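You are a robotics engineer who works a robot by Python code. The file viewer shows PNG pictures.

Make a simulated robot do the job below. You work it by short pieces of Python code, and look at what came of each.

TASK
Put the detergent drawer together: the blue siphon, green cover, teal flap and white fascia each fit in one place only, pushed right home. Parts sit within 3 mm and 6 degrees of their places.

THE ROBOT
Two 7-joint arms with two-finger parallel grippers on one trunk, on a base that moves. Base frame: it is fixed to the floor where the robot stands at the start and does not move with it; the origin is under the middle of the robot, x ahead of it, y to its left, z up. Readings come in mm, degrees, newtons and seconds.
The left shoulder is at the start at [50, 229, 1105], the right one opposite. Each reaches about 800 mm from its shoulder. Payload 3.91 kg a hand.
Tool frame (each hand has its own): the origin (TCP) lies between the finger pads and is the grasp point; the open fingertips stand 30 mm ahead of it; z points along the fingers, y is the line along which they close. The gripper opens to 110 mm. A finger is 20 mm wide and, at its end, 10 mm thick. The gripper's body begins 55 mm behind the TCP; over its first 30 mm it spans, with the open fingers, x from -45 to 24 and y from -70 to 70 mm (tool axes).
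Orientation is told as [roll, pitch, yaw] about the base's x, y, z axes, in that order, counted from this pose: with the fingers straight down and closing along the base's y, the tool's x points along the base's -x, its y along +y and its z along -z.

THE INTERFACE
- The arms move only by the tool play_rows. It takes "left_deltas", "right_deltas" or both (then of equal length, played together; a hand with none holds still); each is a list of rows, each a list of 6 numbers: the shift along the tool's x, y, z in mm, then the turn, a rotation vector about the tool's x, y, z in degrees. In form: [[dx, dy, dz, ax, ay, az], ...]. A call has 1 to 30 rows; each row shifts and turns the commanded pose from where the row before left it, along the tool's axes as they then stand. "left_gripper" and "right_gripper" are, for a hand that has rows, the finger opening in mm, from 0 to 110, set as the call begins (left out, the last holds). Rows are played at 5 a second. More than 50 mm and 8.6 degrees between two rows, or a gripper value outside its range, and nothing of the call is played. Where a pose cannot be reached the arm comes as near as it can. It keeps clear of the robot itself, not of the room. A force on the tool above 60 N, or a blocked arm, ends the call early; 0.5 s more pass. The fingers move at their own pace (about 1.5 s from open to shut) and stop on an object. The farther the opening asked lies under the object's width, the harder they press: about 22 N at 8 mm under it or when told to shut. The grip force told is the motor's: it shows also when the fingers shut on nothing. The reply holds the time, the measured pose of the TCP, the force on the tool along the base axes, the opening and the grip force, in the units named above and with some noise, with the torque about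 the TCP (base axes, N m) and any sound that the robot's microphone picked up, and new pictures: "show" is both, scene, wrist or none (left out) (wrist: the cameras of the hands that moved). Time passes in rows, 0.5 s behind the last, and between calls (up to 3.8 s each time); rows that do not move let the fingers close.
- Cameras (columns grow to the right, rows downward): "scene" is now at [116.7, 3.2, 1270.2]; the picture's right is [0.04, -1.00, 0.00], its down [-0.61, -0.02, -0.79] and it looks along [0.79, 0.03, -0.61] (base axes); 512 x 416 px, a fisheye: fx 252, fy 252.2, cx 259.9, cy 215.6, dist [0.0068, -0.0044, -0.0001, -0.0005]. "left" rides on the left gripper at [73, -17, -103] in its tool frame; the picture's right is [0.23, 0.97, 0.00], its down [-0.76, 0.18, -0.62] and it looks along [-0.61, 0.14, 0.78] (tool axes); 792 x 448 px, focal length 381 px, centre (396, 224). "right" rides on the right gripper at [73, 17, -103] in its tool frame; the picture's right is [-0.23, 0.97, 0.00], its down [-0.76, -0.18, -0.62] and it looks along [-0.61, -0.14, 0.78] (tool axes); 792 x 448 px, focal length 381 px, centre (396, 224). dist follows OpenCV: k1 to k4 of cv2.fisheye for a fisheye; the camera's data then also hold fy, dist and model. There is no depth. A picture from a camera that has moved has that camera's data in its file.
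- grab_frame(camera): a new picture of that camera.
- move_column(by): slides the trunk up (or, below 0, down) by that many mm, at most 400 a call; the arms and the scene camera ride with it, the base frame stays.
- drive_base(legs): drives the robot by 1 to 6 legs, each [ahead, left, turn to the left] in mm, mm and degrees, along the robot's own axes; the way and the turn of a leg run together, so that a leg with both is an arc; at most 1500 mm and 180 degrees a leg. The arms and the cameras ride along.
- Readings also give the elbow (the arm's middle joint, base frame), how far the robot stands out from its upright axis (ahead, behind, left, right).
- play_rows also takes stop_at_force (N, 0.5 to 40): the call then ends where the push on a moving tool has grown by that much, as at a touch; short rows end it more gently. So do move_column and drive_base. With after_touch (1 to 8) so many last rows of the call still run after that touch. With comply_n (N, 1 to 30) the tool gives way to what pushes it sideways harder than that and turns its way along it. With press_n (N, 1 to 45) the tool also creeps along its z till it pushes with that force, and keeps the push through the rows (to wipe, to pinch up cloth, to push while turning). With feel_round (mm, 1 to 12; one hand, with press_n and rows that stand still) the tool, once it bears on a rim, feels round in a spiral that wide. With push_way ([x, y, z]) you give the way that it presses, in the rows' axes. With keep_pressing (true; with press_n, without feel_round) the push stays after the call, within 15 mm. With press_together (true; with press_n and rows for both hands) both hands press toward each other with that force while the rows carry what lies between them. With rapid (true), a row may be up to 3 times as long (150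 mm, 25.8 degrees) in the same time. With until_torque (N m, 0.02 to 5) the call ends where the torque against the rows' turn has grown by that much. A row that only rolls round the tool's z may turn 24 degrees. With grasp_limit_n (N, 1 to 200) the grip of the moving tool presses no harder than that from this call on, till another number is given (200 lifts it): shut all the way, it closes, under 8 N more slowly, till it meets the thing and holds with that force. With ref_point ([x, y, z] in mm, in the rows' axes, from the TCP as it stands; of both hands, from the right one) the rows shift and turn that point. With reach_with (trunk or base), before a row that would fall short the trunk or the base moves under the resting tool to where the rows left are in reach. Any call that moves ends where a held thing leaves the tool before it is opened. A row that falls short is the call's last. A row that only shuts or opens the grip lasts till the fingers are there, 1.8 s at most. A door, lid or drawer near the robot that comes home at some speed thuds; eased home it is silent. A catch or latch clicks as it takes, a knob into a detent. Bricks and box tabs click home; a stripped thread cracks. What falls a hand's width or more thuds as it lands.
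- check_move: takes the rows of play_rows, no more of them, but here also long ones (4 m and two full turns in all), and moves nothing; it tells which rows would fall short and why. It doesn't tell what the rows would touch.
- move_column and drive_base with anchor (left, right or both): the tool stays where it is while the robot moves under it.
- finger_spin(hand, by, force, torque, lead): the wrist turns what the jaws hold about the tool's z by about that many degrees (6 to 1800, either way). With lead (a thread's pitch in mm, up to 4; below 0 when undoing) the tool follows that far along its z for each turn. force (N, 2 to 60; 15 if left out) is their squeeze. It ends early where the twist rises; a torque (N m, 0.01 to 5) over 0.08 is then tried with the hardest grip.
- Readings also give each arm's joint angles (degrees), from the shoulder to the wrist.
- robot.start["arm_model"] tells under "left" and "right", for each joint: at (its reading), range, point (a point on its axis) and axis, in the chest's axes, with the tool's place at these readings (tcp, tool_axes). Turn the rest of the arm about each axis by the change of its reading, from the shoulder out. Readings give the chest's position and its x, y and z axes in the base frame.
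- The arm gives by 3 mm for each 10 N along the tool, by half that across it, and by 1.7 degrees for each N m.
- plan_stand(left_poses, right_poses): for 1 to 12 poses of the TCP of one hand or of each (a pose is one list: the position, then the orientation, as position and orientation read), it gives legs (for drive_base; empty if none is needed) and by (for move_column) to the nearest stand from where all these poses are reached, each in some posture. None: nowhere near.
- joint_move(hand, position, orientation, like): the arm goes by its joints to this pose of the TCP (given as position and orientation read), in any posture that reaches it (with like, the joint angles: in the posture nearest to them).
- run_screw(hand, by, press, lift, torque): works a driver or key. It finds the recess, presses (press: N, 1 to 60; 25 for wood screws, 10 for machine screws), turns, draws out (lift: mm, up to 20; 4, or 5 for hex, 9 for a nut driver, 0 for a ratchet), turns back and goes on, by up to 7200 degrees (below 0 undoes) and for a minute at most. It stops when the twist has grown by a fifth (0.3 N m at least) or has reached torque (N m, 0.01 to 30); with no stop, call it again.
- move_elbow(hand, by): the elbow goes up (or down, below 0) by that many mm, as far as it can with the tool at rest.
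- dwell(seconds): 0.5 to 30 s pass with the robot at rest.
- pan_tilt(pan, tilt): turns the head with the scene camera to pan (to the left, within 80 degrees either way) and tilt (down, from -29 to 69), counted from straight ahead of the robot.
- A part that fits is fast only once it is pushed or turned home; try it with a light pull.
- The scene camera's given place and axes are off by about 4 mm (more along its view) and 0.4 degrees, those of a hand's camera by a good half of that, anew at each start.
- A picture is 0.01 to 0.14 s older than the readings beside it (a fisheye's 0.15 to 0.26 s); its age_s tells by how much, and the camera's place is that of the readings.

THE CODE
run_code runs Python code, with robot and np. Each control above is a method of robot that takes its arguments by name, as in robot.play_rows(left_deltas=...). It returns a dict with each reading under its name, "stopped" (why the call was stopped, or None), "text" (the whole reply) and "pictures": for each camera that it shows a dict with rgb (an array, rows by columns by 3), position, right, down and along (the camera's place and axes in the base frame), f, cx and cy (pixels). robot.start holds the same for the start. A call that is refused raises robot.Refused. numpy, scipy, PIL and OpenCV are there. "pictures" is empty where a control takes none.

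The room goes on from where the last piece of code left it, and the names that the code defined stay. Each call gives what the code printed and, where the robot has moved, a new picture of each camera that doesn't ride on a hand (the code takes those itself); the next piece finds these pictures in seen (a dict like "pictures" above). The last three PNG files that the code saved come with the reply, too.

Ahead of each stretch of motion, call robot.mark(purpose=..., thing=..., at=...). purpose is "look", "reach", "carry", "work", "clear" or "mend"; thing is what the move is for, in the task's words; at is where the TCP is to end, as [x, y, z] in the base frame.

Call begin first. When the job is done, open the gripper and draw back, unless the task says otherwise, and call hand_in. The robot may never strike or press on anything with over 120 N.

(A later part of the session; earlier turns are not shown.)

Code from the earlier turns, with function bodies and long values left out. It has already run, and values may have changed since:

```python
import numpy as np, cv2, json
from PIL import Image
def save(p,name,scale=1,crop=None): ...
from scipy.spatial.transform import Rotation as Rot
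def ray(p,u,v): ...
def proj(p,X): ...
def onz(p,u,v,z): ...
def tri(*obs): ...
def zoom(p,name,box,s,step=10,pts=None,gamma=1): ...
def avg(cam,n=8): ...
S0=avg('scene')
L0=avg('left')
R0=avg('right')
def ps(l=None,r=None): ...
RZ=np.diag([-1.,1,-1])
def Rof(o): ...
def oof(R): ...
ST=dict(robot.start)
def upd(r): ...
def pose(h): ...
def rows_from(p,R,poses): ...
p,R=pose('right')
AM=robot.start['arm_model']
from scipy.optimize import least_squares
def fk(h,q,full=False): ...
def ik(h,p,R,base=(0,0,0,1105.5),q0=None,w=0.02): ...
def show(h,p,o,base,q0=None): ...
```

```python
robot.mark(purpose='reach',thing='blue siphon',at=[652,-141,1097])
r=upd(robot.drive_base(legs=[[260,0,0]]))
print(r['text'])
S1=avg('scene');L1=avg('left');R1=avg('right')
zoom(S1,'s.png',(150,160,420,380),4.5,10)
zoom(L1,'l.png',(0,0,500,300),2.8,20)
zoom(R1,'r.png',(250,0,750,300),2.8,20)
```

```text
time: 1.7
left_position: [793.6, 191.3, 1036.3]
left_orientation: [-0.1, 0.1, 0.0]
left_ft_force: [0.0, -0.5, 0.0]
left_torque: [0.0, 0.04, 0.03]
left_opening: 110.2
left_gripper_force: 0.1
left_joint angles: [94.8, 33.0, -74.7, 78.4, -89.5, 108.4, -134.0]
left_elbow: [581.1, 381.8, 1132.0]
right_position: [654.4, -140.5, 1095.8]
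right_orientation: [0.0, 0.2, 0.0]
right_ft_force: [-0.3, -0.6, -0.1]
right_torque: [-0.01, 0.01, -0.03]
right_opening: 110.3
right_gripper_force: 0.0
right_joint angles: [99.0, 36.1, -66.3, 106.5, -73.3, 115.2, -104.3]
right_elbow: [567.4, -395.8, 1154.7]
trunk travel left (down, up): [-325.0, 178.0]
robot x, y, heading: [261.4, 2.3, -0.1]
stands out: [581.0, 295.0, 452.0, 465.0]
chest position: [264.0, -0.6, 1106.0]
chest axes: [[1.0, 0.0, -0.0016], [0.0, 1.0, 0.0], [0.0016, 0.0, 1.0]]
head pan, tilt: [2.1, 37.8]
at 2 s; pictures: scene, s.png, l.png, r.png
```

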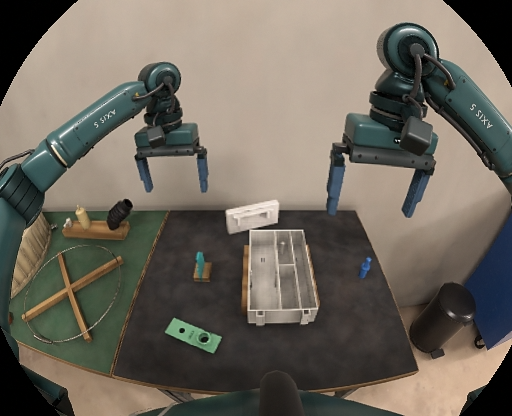

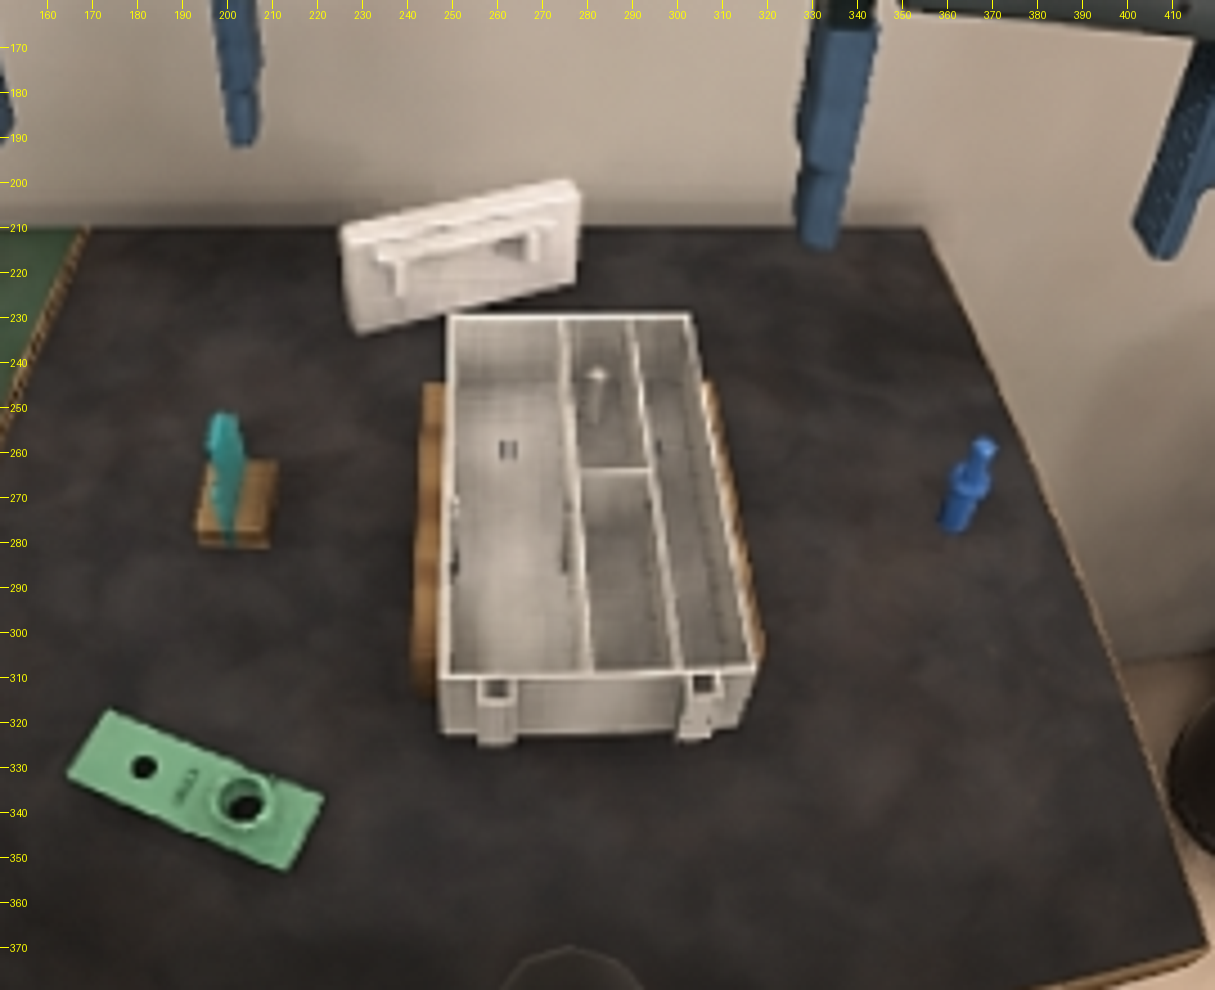

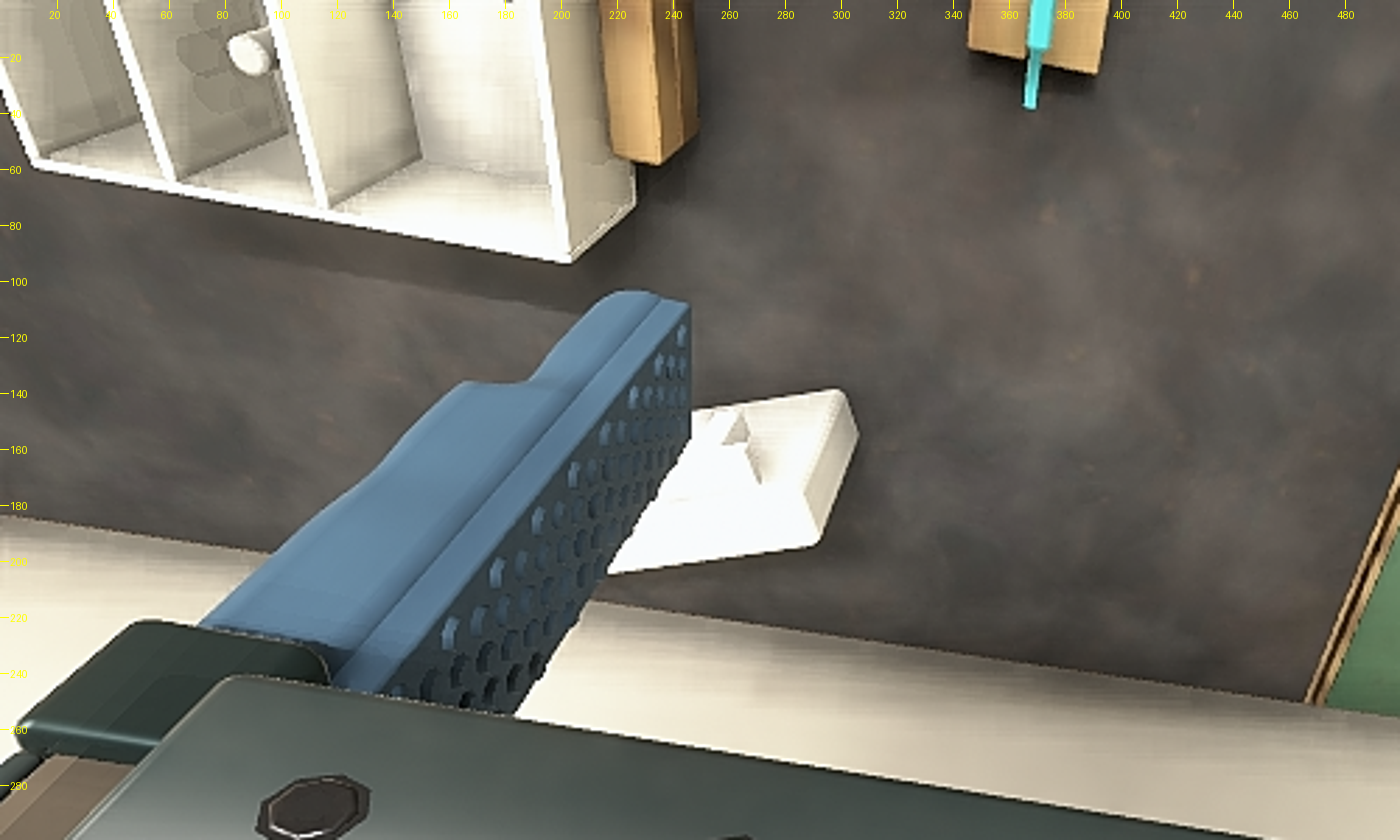

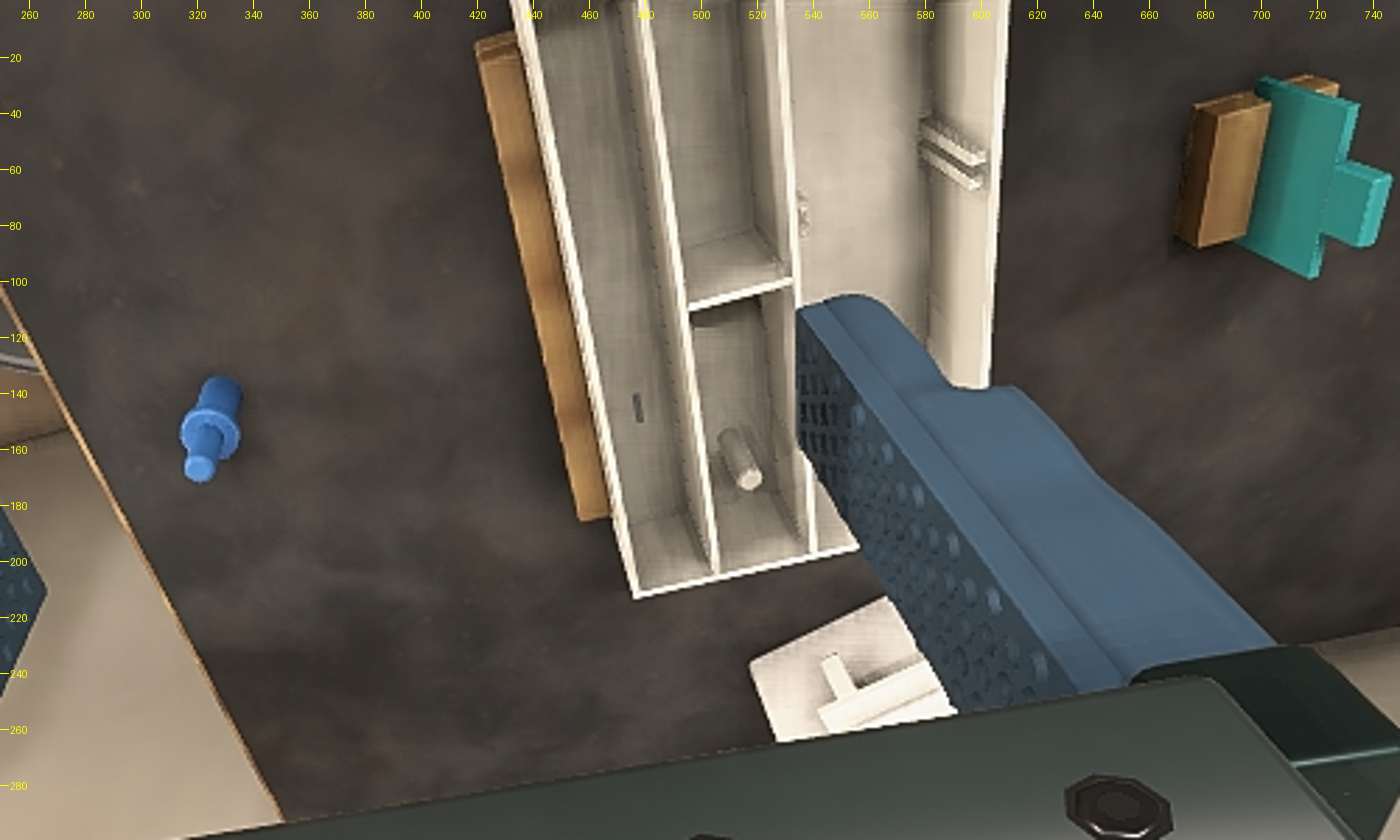

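```python
zoom(R1,'a.png',(420,0,620,225),6,10)
zoom(L1,'b.png',(0,0,240,105),6,10,gamma=2)
zoom(R1,'c.png',(300,125,350,180),16,5)
```

```text
at 2 s; pictures: a.png, b.png, c.png
```

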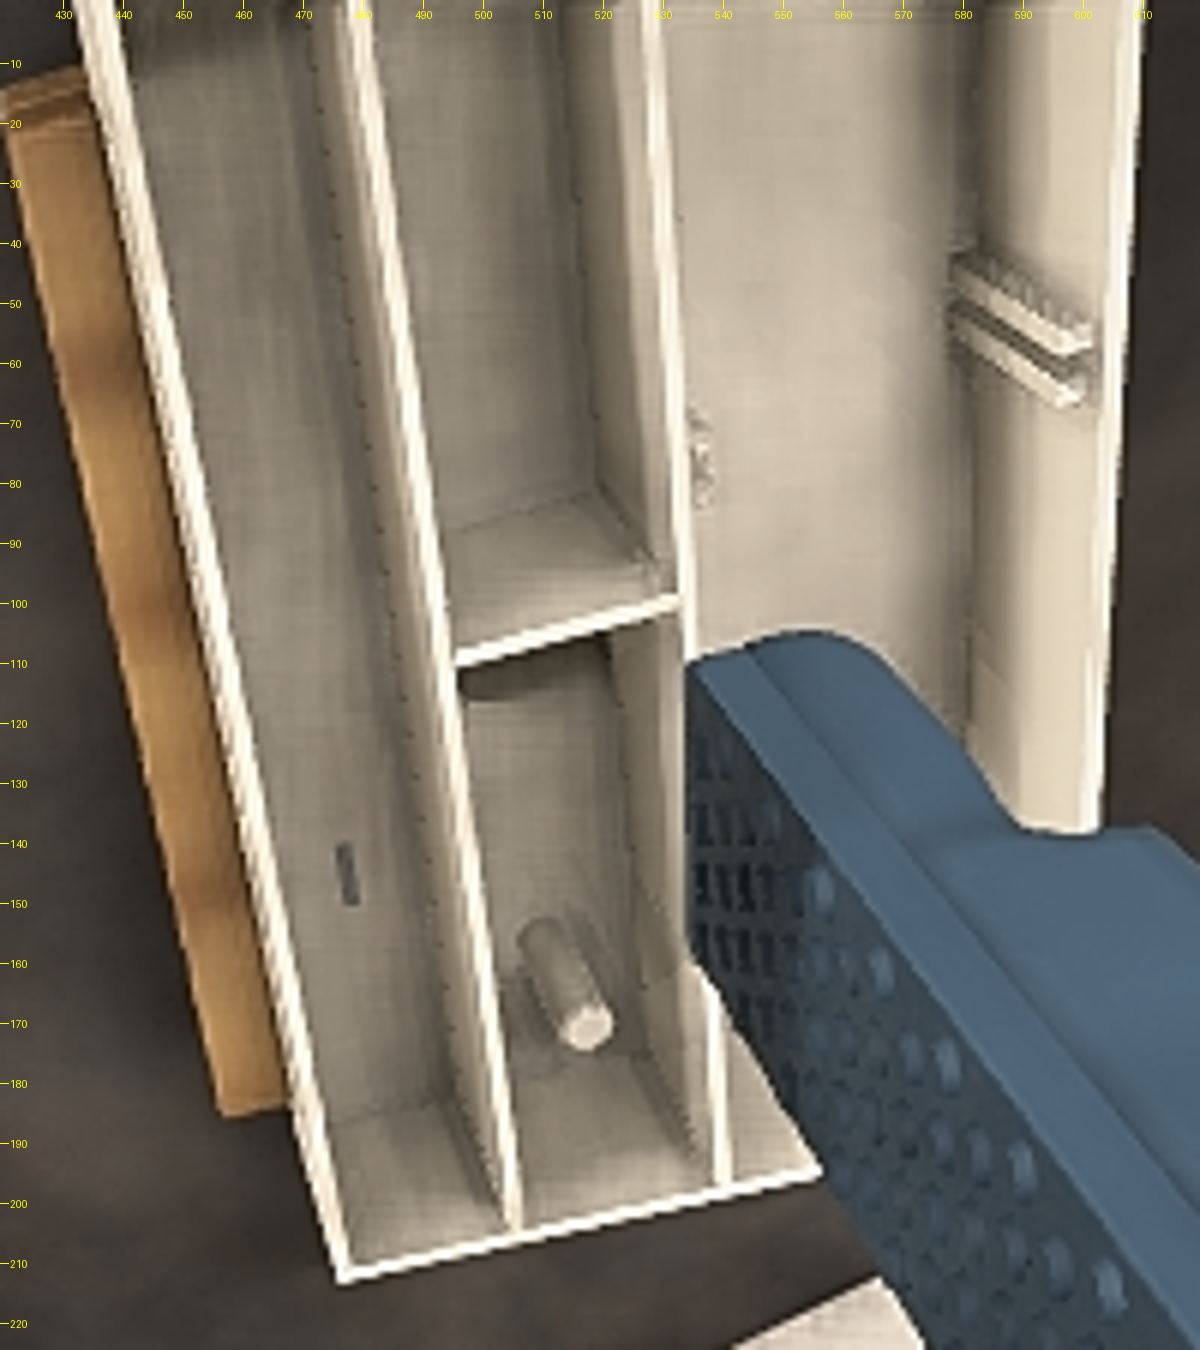

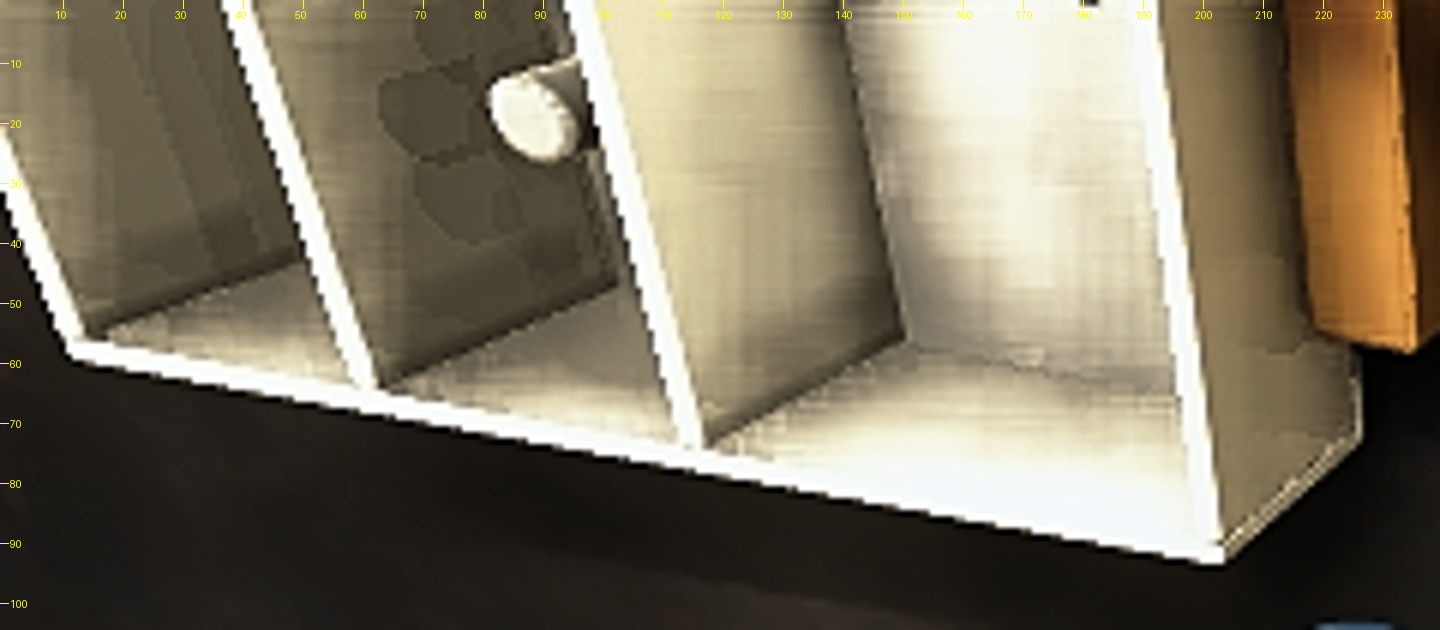

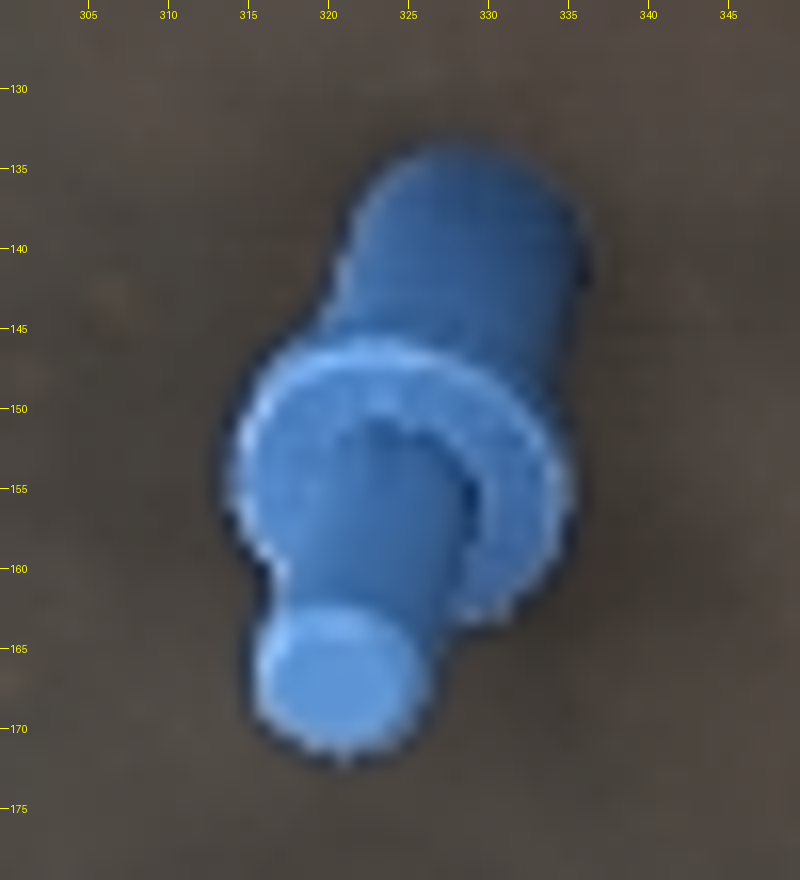

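```python
zoom(R1,'a.png',(660,15,760,110),10,5)
zoom(S1,'b.png',(220,192,325,330),8,5,gamma=1.6)
zoom(L0,'c.png',(0,50,230,140),6,10,gamma=3)
```

```text
at 2 s; pictures: a.png, b.png, c.png
```

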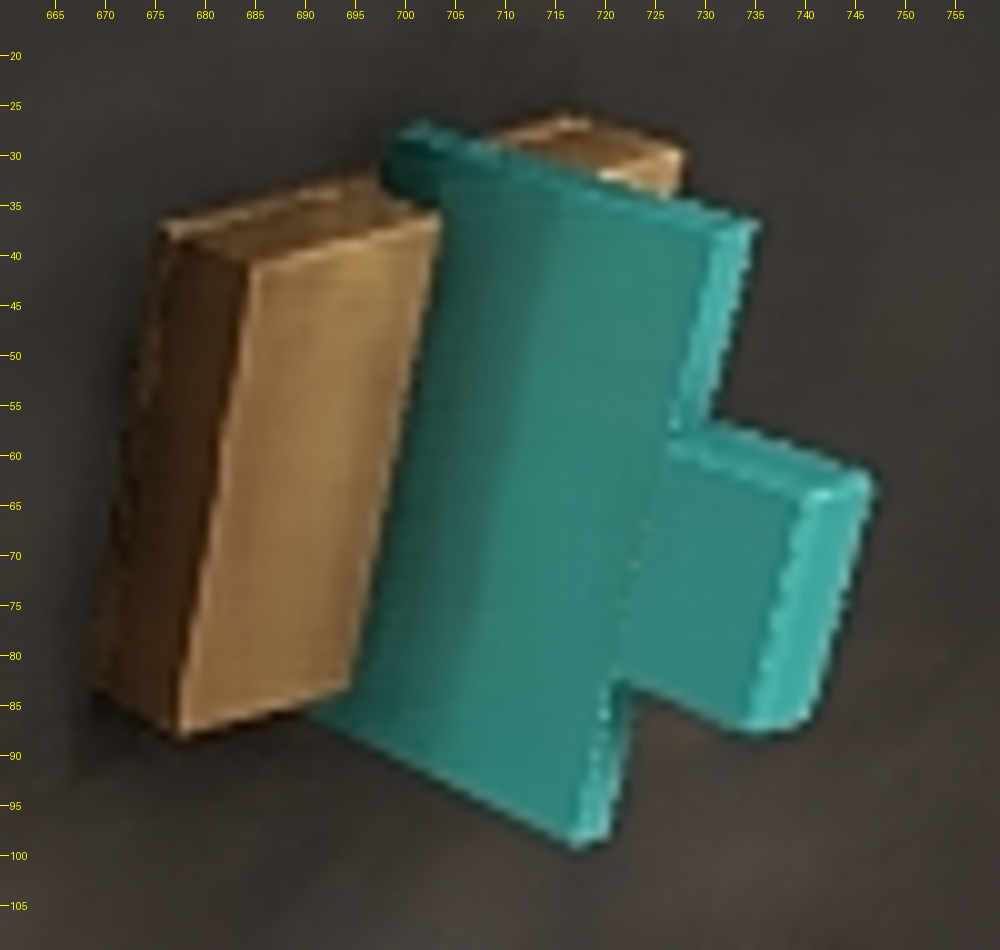

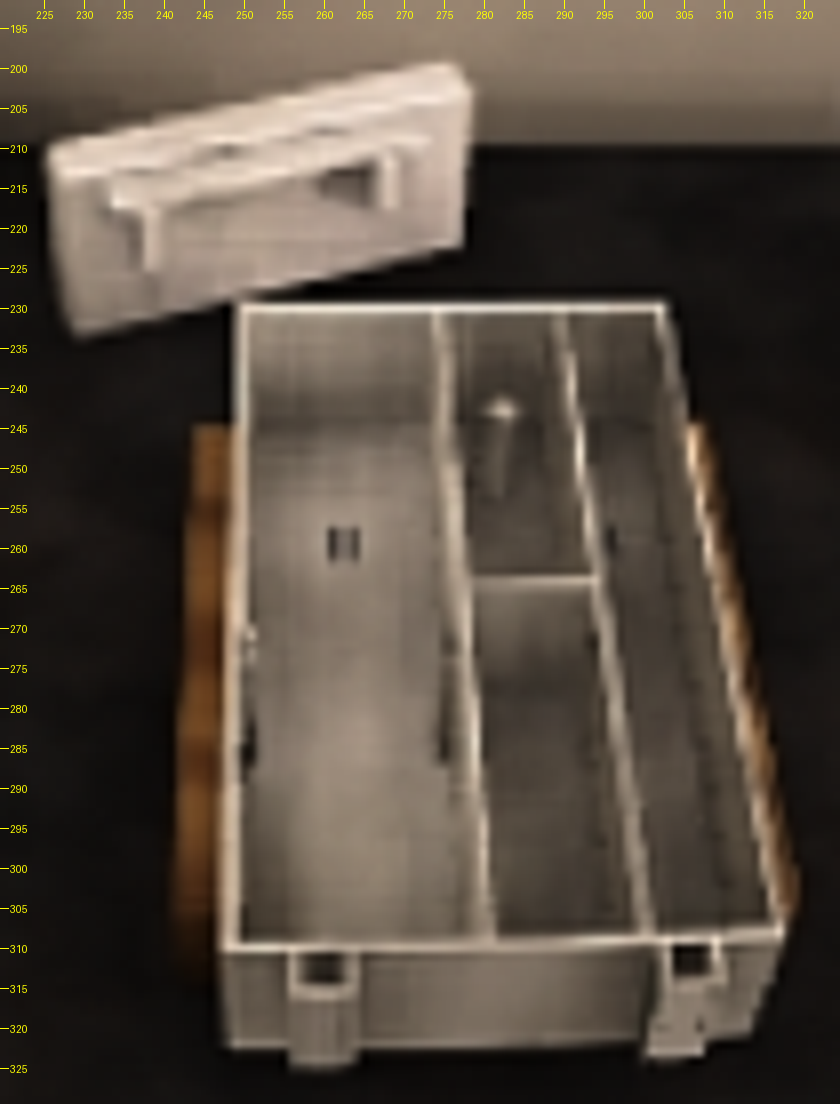

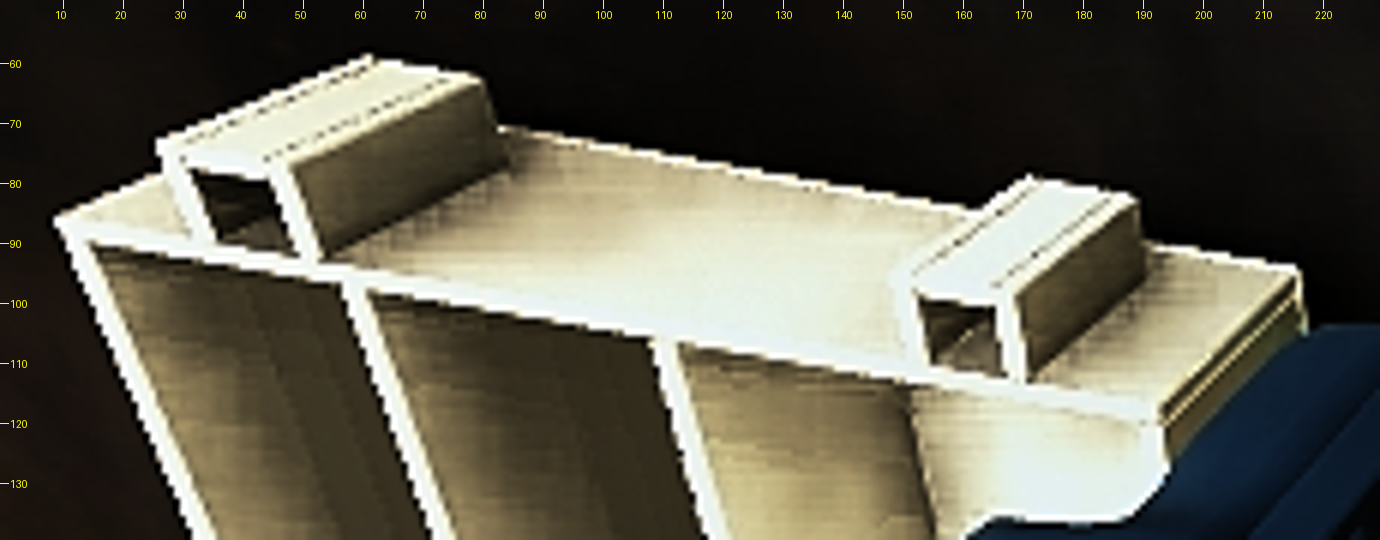

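```python
VIEWS={'S0':('scene',S0),'L0':('left',L0),'R0':('right',R0),'S1':('scene',S1),'L1':('left',L1),'R1':('right',R1)}
OBS={
'FR':dict(L0=(11.5,88),R0=(470,228.7),S1=(316.5,307.5),S0=(305,226.7)),
'F1':dict(L0=(57.8,95.3),R0=(498,223.5),S1=(300.3,308.7),S0=(292.3,227)),
'F2':dict(L0=(109.5,104.5),R0=(530.5,216.5),S1=(280.5,309.3),S0=(277.8,227)),
'FL':dict(L0=(192,118.3),S1=(248.3,309.5),S0=(254.7,227.2)),
'BR':dict(R1=(476.8,211.7),L1=(12.5,57.5),S1=(302,229.8)),
'B1':dict(R1=(505.3,205.3),L1=(61,66),S1=(289.3,229.8)),
'B2':dict(R1=(540,197.7),L1=(115,75.7),S1=(274,229.8)),
'BL':dict(L1=(201.5,91.3),S1=(249.5,229.8),S0=(255,182)),
'pipe':dict(R1=(517,170.5),L1=(88.3,19),S1=(282.3,242.7),S0=(280,191)),
'siphtop':dict(R1=(320.7,167),S1=(368,258),S0=(346,201)),
'flaptop':dict(R1=(740,74.5),L0=(326.5,261),S1=(199,254)),
'cA':dict(L0=(295.5,28.5),R0=(629,111),S0=(227,263.5),S1=(213.5,352.5)),
'cB':dict(L0=(411,96.5),R0=(728.5,117.5),S0=(188.5,251.5),S1=(164.5,331.5)),
'cC':dict(L0=(390,131),R0=(708.5,149.5),S0=(195.5,241.5),S1=(174,317)),
'cD':dict(L0=(279,70.5),S0=(233.5,252.5),S1=(221.3,336.5)),
'chole':dict(L0=(370.8,97.5),R0=(692,132),S0=(202,249.5),S1=(181.5,329.8)),
'collar':dict(L0=(315.5,71.5),R0=(651.5,133.5),S0=(219.7,251.5),S1=(203,337.5)),
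}
def corr(p,c,e=None):
    q=dict(p);M=np.stack([p['right'],p['down'],p['along']],1)
    U,_,Vt=np.linalg.svd(M);M=U@Vt
    c=np.array(c)+(0 if e is None else e)
    q['position']=p['position']+M@c[:3];M=M@Rot.from_rotvec(c[3:],degrees=True).as_matrix()
    q['right'],q['down'],q['along']=M.T
    if p.get('model')!='fisheye': q['cx']=p['cx']-.5;q['cy']=p['cy']-.5
    return q
CAMS=['scene','left','right']
def rimres(X):
    r=[]
    z=[X[k][2] for k in ['FR','F1','F2','FL','BR','B1','B2','BL']]
    r+=list((np.array(z)-np.mean(z))/0.15)
    d=X['BR']-X['FR']
    for a,b in [('B1','F1'),('B2','F2'),('BL','FL')]: r+=list((X[a]-X[b]-d)[:2]/0.15)
    u=d/np.linalg.norm(d)
    for k in ['F1','F2','FL']: r.append((X[k]-X['FR'])@u/0.15)
    z=[X[k][2] for k in ['cA','cB','cC','cD','chole']];r+=list((np.array(z)-np.mean(z))/0.3)
    return r
EXTRA=[rimres]
def bundle(verbose=True):
    global CAL,PT,VE
    names=list(OBS);vs=list(VIEWS)
    X0=[tri(*[(VIEWS[v][1],*uv) for v,uv in OBS[n].items()])[0] for n in names]
    x0=np.r_[np.zeros(18+6*len(vs)),np.ravel(X0)]
    def unpack(x):
        return {c:x[6*i:6*i+6] for i,c in enumerate(CAMS)},{v:x[18+6*i:24+6*i] for i,v in enumerate(vs)},dict(zip(names,x[18+6*len(vs):].reshape(-1,3)))
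    def f(x,rep=False):
        C,E,X=unpack(x);r=[]
        for c in CAMS: r+=list(C[c]/(np.array([3,3,5,.35,.35,.35]) if c=='scene' else np.array([1.7,1.7,2.5,.2,.2,.2])))
        for v in vs:
            r+=list(E[v]/np.array([.5,.5,.5,.07,.07,.07]))
            ns=[n for n in names if v in OBS[n]]
            if not ns: continue
            q=corr(VIEWS[v][1],C[VIEWS[v][0]],E[v])
            e=proj(q,[X[n] for n in ns])-np.array([OBS[n][v] for n in ns])
            if rep: print(v,'rms',np.sqrt((e**2).mean()).round(2),[(n,ee.round(1).tolist()) for n,ee in zip(ns,e) if np.abs(ee).max()>1])
            r+=list(e.ravel()/0.5)
        for g in EXTRA: r+=g(X)
        return np.array(r)
    s=least_squares(f,x0,loss='soft_l1',f_scale=2)
    CAL,VE,PT=unpack(s.x)
    if verbose:
        f(s.x,True)
        for c in CAMS: print(c,CAL[c].round(2))
        for n in names: print(n,PT[n].round(1))
def V(v): return corr(VIEWS[v][1],CAL[VIEWS[v][0]],VE.get(v))
bundle()
```

```text
S0 rms 0.39 []
L0 rms 0.23 []
R0 rms 0.19 []
S1 rms 0.4 [('flaptop', [-1.4, 1.0])]
L1 rms 0.15 []
R1 rms 0.24 []
scene [-0.96  3.44 -8.37 -0.26  0.34 -0.13]
left [-0.65  0.91  0.51  0.03  0.02 -0.  ]
right [ 0.22  0.11  0.29  0.17 -0.1   0.27]
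FR [ 630.2 -103.3  833.9]
F1 [628.8 -69.3 833.9]
F2 [627.2 -30.1 833.9]
FL [624.5  34.6 833.9]
BR [867.1 -93.5 833.9]
B1 [865.7 -59.5 833.9]
B2 [864.  -20.3 833.9]
BL [861.4  44.5 833.9]
pipe [830.9 -40.9 818.6]
siphtop [ 769.  -254.4  829.4]
flaptop [767.  164.4 831.6]
cA [551.7 102.8 767. ]
cB [587.6 218.6 767.1]
cC [627.9 206.3 767.1]
cD [591.7  90.2 767.1]
chole [597.5 180.4 767.1]
collar [580.5 125.7 779.6]
at 2 s; pictures: none, as the robot has not moved
```

```python
def setframe():
    global DO,DU,DV,DYAW,ZR
    d=(PT['BR']+PT['BL']-PT['FR']-PT['FL'])/2;d[2]=0;DU=d/np.linalg.norm(d);DV=np.array([-DU[1],DU[0],0]);DO=PT['FR'].copy();ZR=DO[2];DYAW=np.degrees(np.arctan2(DU[1],DU[0]))
setframe()
def D(X): X=np.array(X)-DO; return np.array([X@DU,X@DV,X[2]]).round(1)
def W(u,v,w): return DO+u*DU+v*DV+np.array([0,0,w])
def onplane(p,u,v,X,n):
    o,d=ray(p,u,v);return o+d*((np.array(X)-o)@n)/(d@n)
def onaxis(p,u,v,X):
    o,d=ray(p,u,v);t=((np.array(X)-o)[:2]@d[:2])/(d[:2]@d[:2]);return o+t*d
def size(p,X,px): return px*((np.array(X)-p['position'])@p['along'])/p['f']
print(DYAW,{k:D(PT[k]) for k in ['F1','F2','FL','BR','BL','pipe']})
r1=V('R1');l1=V('L1');l0=V('L0');r0=V('R0');s1=V('S1')
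print('cross',D(onplane(r1,495.3,109.7,PT['F1']+1.2*DV,DV)),D(onplane(r1,532.5,99.5,PT['F2']-1.2*DV,DV)),D(onz(s1,286,264,ZR)))
print('floor',D(onplane(r1,518.3,81,PT['F2']-1.2*DV,DV)),D(onplane(r1,493,182.5,PT['F1']-1.2*DV,DV)),D(onplane(l1,150,56,PT['F2']+1.2*DV,DV)))
print('bottom',D(onplane(l1,226,72,PT['FL']+1.2*DV,DV)),D(onplane(l0,215.5,93.5,PT['FL']+1.2*DV,DV)))
print('pipe base',D(onaxis(r1,510.3,156,PT['pipe'])),'dia',size(r1,PT['pipe'],9))
for n,uv,px in [('top',(320.7,167),11),('flange',(324.3,155.3),21),('base',(328.5,140.5),15.3)]:
    X=onaxis(r1,*uv,PT['siphtop']);print(n,X.round(1),size(r1,X,px))
print('hole dia',size(l0,PT['chole'],13.3),'collar',size(l0,PT['collar'],33.5),size(l0,PT['collar'],25.5))
for uv in [(601.3,54),(601.3,57.5),(601,62),(600.5,65.5),(582,41.5)]: print('rib',D(onplane(r1,*uv,PT['FL']-1.2*DV,DV)))
for uv in [(537,70),(537.3,75),(537.3,80),(537.3,84)]: print('rib2',D(onplane(r1,*uv,PT['F2']+5*DV,DV)))
for uv in [(191.5,119),(168,114.3),(166,100),(152,97.5),(154.5,110.5),(168.7,97.5),(148.3,95),(26,73),(47,76.5),(31,77.5),(44,79.3),(36,89.5),(49,91.7)]: print('sock',uv,D(onz(l0,*uv,ZR)))
```

```text
2.3772842860503687 {'F1': array([-0., 34., -0.]), 'F2': array([ 0. , 73.3, -0. ]), 'FL': array([  0. , 138.1,  -0. ]), 'BR': array([237.1,  -0. ,   0. ]), 'BL': array([237.1, 138.1,   0. ]), 'pipe': array([203.1,  54. , -15.4])}
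cross [114.8  35.2   5.8] [ 1.17e+02  7.21e+01 -1.00e-01] [119.1  53.1   0. ]
floor [116.6  72.1 -54.4] [254.7  32.8 -77.9] [235.6  74.5 -51.8]
bottom [237.7 139.3 -52.9] [ -2.8 139.3 -52.1]
pipe base [203.   54.3 -49.4] dia 10.30798902812781
top [ 769.  -254.4  829.3] 12.170435090547178
flange [ 769.  -254.4  802.1] 24.410924273314482
base [ 768.7 -254.8  763.9] 18.98869210830535
hole dia 13.193638826920859 collar 30.78635087051965 23.434386483529885
rib [ 93.7 136.9  -6. ]
rib [ 96.8 136.9  -5.6]
rib [101.  136.9  -5.8]
rib [104.4 136.9  -6.6]
rib [ 93.4 136.9 -52.1]
rib2 [90.6 78.3 -2.1]
rib2 [95.3 78.3 -2. ]
rib2 [100.4  78.3  -2.9]
rib2 [104.5  78.3  -3.6]
sock (191.5, 119) [  0.5 138.    0. ]
sock (168, 114.3) [-1.000e-01  1.192e+02  0.000e+00]
sock (166, 100) [-12.6 119.8   0. ]
sock (152, 97.5) [-12.7 109.    0. ]
sock (154.5, 110.5) [ -1.5 108.8   0. ]
sock (168.7, 97.5) [-15.2 122.3   0. ]
sock (148.3, 95) [-14.3 106.4   0. ]
sock (26, 73) [-14.8  16.    0. ]
sock (47, 76.5) [-14.9  31.2   0. ]
sock (31, 77.5) [-11.8  18.5   0. ]
sock (44, 79.3) [-12.1  28.    0. ]
sock (36, 89.5) [-2.2 18.7  0. ]
sock (49, 91.7) [-2.2 28.3  0. ]
at 2 s; pictures: none, as the robot has not moved
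```

```python
from scipy.spatial.transform import Slerp
from scipy.interpolate import PchipInterpolator
def path(p,R,wps,step=35,astep=7.5,nmin=2,ease=True,n=None):
    # smooth path through waypoints [(pos, R)], sampled into rows
    Ps=[np.array(p,float)]+[np.array(w[0],float) for w in wps];Rs=[R]+[w[1] for w in wps]
    rv=[np.zeros(3)]
    L=[max(np.linalg.norm(Ps[i+1]-Ps[i])/step,np.degrees(Rot.from_matrix(Rs[i].T@Rs[i+1]).magnitude())/astep,1e-3) for i in range(len(wps))]
    s=np.r_[0,np.cumsum(L)]
    f=PchipInterpolator(s,np.array(Ps)) if len(Ps)>2 else (lambda t:np.array([np.interp(t,s,np.array(Ps)[:,k]) for k in range(3)]).T)
    sl=Slerp(s,Rot.from_matrix(np.array(Rs)))
    N=n or max(nmin,int(np.ceil(s[-1]))+(2 if ease else 0))
    while True:
        w=np.ones(N)
        if ease and N>=5: w[0]=.4;w[1]=.8;w[-2]=.7;w[-1]=.3
        t=np.minimum(np.cumsum(w)/w.sum()*s[-1],s[-1])
        poses=list(zip(f(t),sl(t).as_matrix()))
        rows=np.array(rows_from(p,R,poses))
        if np.linalg.norm(rows[:,:3],axis=1).max()<49 and np.linalg.norm(rows[:,3:],axis=1).max()<8.5: return rows.tolist()
        if n: raise ValueError('too few rows')
        N+=1
def brief(r,hs=('left','right')):
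    print('t',r['time'],'stopped',r['stopped'])
    for h in hs: print(h,r[h+'_position'],r[h+'_orientation'],'F',r[h+'_ft_force'],'T',r[h+'_torque'],'open',r[h+'_opening'],r[h+'_gripper_force'],'q',np.round(r[h+'_joint angles']))
    known=('time','left_','right_','trunk','robot x','stands','chest','head')
    for l in r['text'].split('\n'):
        if not l.startswith(known): print('  >',l)
def go(h,wps,grip=None,check=True,extra={},**kw):
    p,R=pose(h)
    wps=[(w[0],Rof(w[1]) if np.ndim(w[1])==1 else w[1]) for w in wps]
    rows=path(p,R,wps,**kw)
    if check:
        t=robot.check_move(**{h+'_deltas':rows})['text']
        if 'short' in t and 'would fall short' in t: print('NOT MOVED',t);return None
    a={h+'_deltas':rows};a.update(extra)
    if grip is not None: a[h+'_gripper']=grip
    r=upd(robot.play_rows(**a));brief(r,[h]);return r
g=robot.grab_frame(camera='right');print(g.keys(),g['text'])
YS=DYAW-90
p,R=pose('right')
rows=path(p,R,[([769,-254.4,890],Rof([0,0,YS]))])
print(len(rows),robot.check_move(right_deltas=rows)['text'])
robot.mark(purpose='reach',thing='blue siphon',at=[769,-254.4,834])
go('right',[([755,-243,950],[0,0,YS+12]),([769,-254.4,885],[0,0,YS])],grip=40)
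R2=avg('right');save(R2,'r.png',1.6)
```

```text
dict_keys(['stopped', 'text', 'taken', 'pictures']) taken
14 every row is in reach
t 5.1 stopped None
right [770.1, -254.5, 884.6] [-0.1, 0.1, -87.7] F [-0.1, -0.2, -0.4] T [-0.03, 0.02, 0.0] open 40.1 0.1 q [ 91.  47. -97.  90. -89.  84. -50.]
  > right joints allow a turn about the tool's z of: [220.0, -120.0]
at 5 s; pictures: scene, r.png
```

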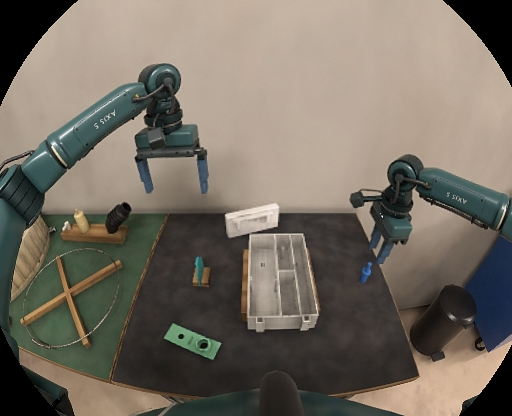

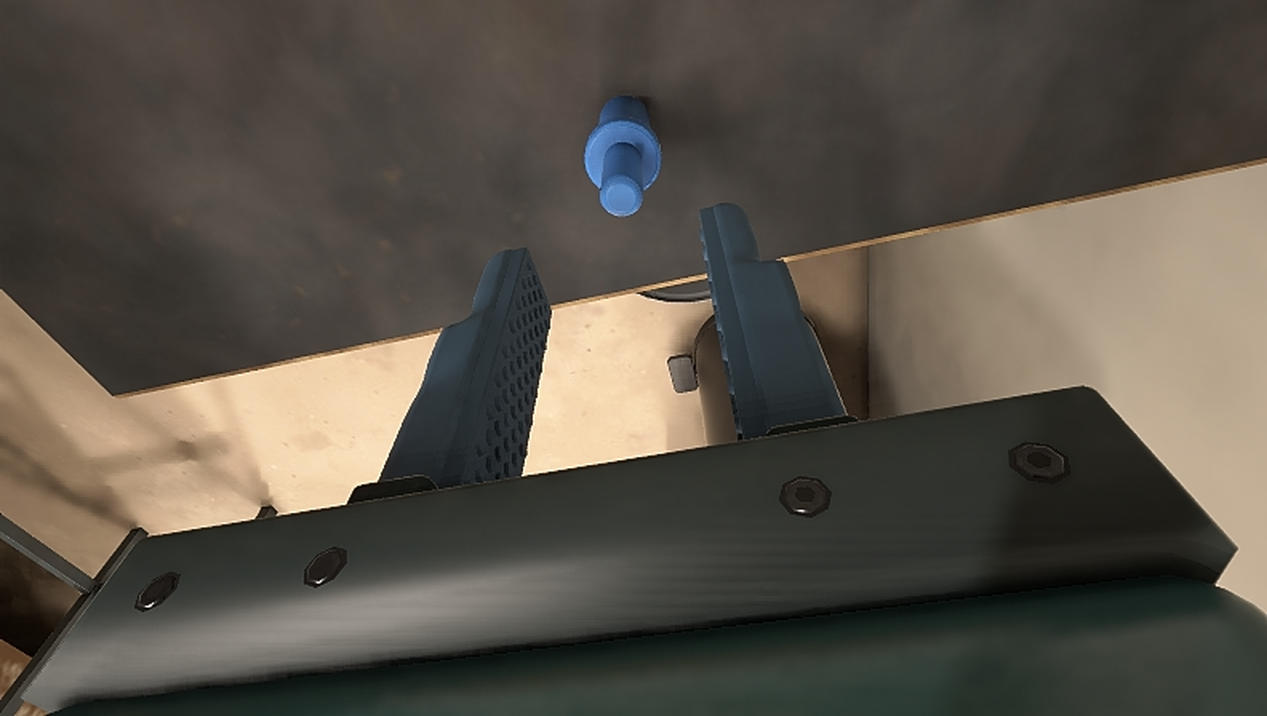

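```python
def circ(c,rad,n=24): a=np.linspace(0,2*np.pi,n,endpoint=False);return np.array(c)+rad*np.stack([np.cos(a),np.sin(a),0*a],1)
print(ST['chest position'],ST['trunk travel left (down, up)'],ST['robot x, y, heading'])
r2=corr(R2,CAL['right']);c=PT['siphtop']
p,R=pose('right')
fing=[p+R@np.array([x,y,30]) for x in(-10,10) for y in(-20.05,20.05)]
pts=np.r_[proj(r2,np.r_[circ(c,6),circ([c[0],c[1],802],12.2),circ([c[0],c[1],764],9.5)]),proj(r2,fing)]
zoom(R2,'a.png',(300,45,490,205),7,10,pts)
print(proj(r2,[c,[c[0],c[1],802]]),proj(r2,fing))
```

```text
[261.6, 1.0, 1106.8] [-325.0, 178.0] [261.8, 2.3, -0.1]
[[389.39859449 130.78535256]
 [390.15003054 107.46922455]] [[350.43400429 188.36537332]
 [445.45540311 168.8231292 ]
 [334.69342721 146.04279494]
 [437.1746778  123.10987984]]
at 5 s; pictures: a.png
```

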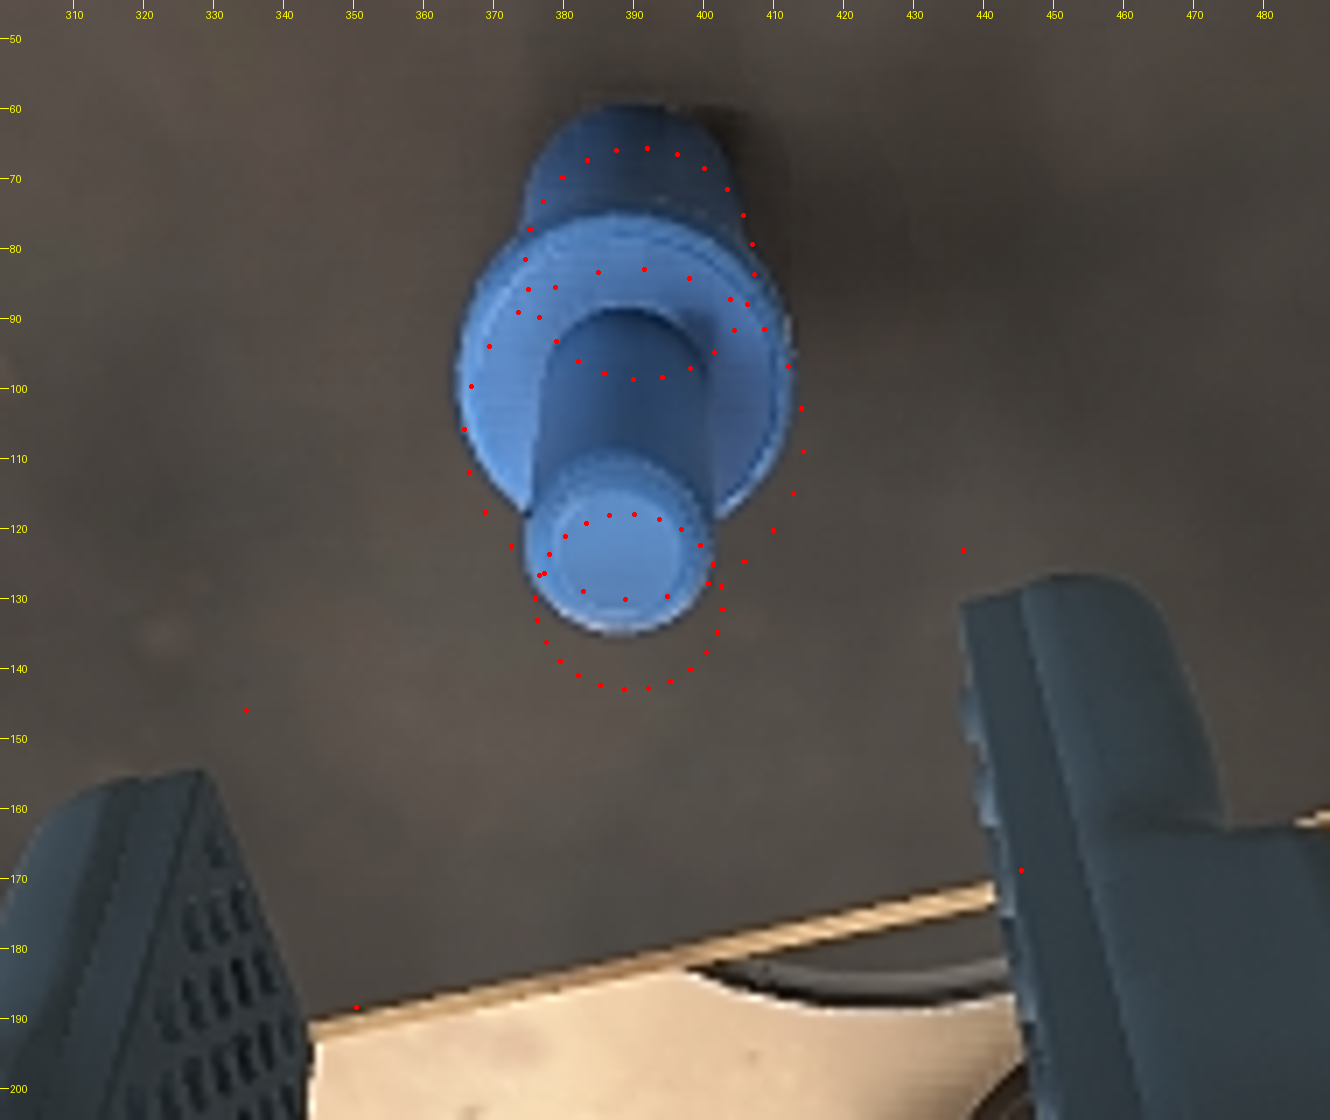

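```python
S2=avg('scene');L2=avg('left')
def montage(items,name,s=8,half=14,gamma=1):
    tiles=[]
    for it in items:
        p,(u,v)=it[:2];u0=int(round(u))-half;v0=int(round(v))-half
        zoom(p,'/tmp/t.png',(u0,v0,u0+2*half,v0+2*half),s,5,gamma=it[2] if len(it)>2 else gamma);tiles.append(Image.open('/tmp/t.png').copy())
    w=tiles[0].width+4;nc=min(len(tiles),1400//w);nr=-(-len(tiles)//nc)
    im=Image.new('RGB',(w*nc,w*nr),'white')
    for i,t in enumerate(tiles): im.paste(t,((i%nc)*w,(i//nc)*w))
    im.save(name)
montage([(R1,(534,110)),(R1,(534,159)),(R0,(244,174)),(R0,(265,211)),(L0,(246,109)),(L0,(246,158)),(L0,(540,174)),(L0,(518,210))],'a.png',12,14,0.7)
zoom(S2,'b.png',(155,195,385,365),6,10,gamma=1.3)
zoom(L2,'c.png',(0,0,240,105),6,10,gamma=2)
```

```text
at 5 s; pictures: a.png, b.png, c.png
```

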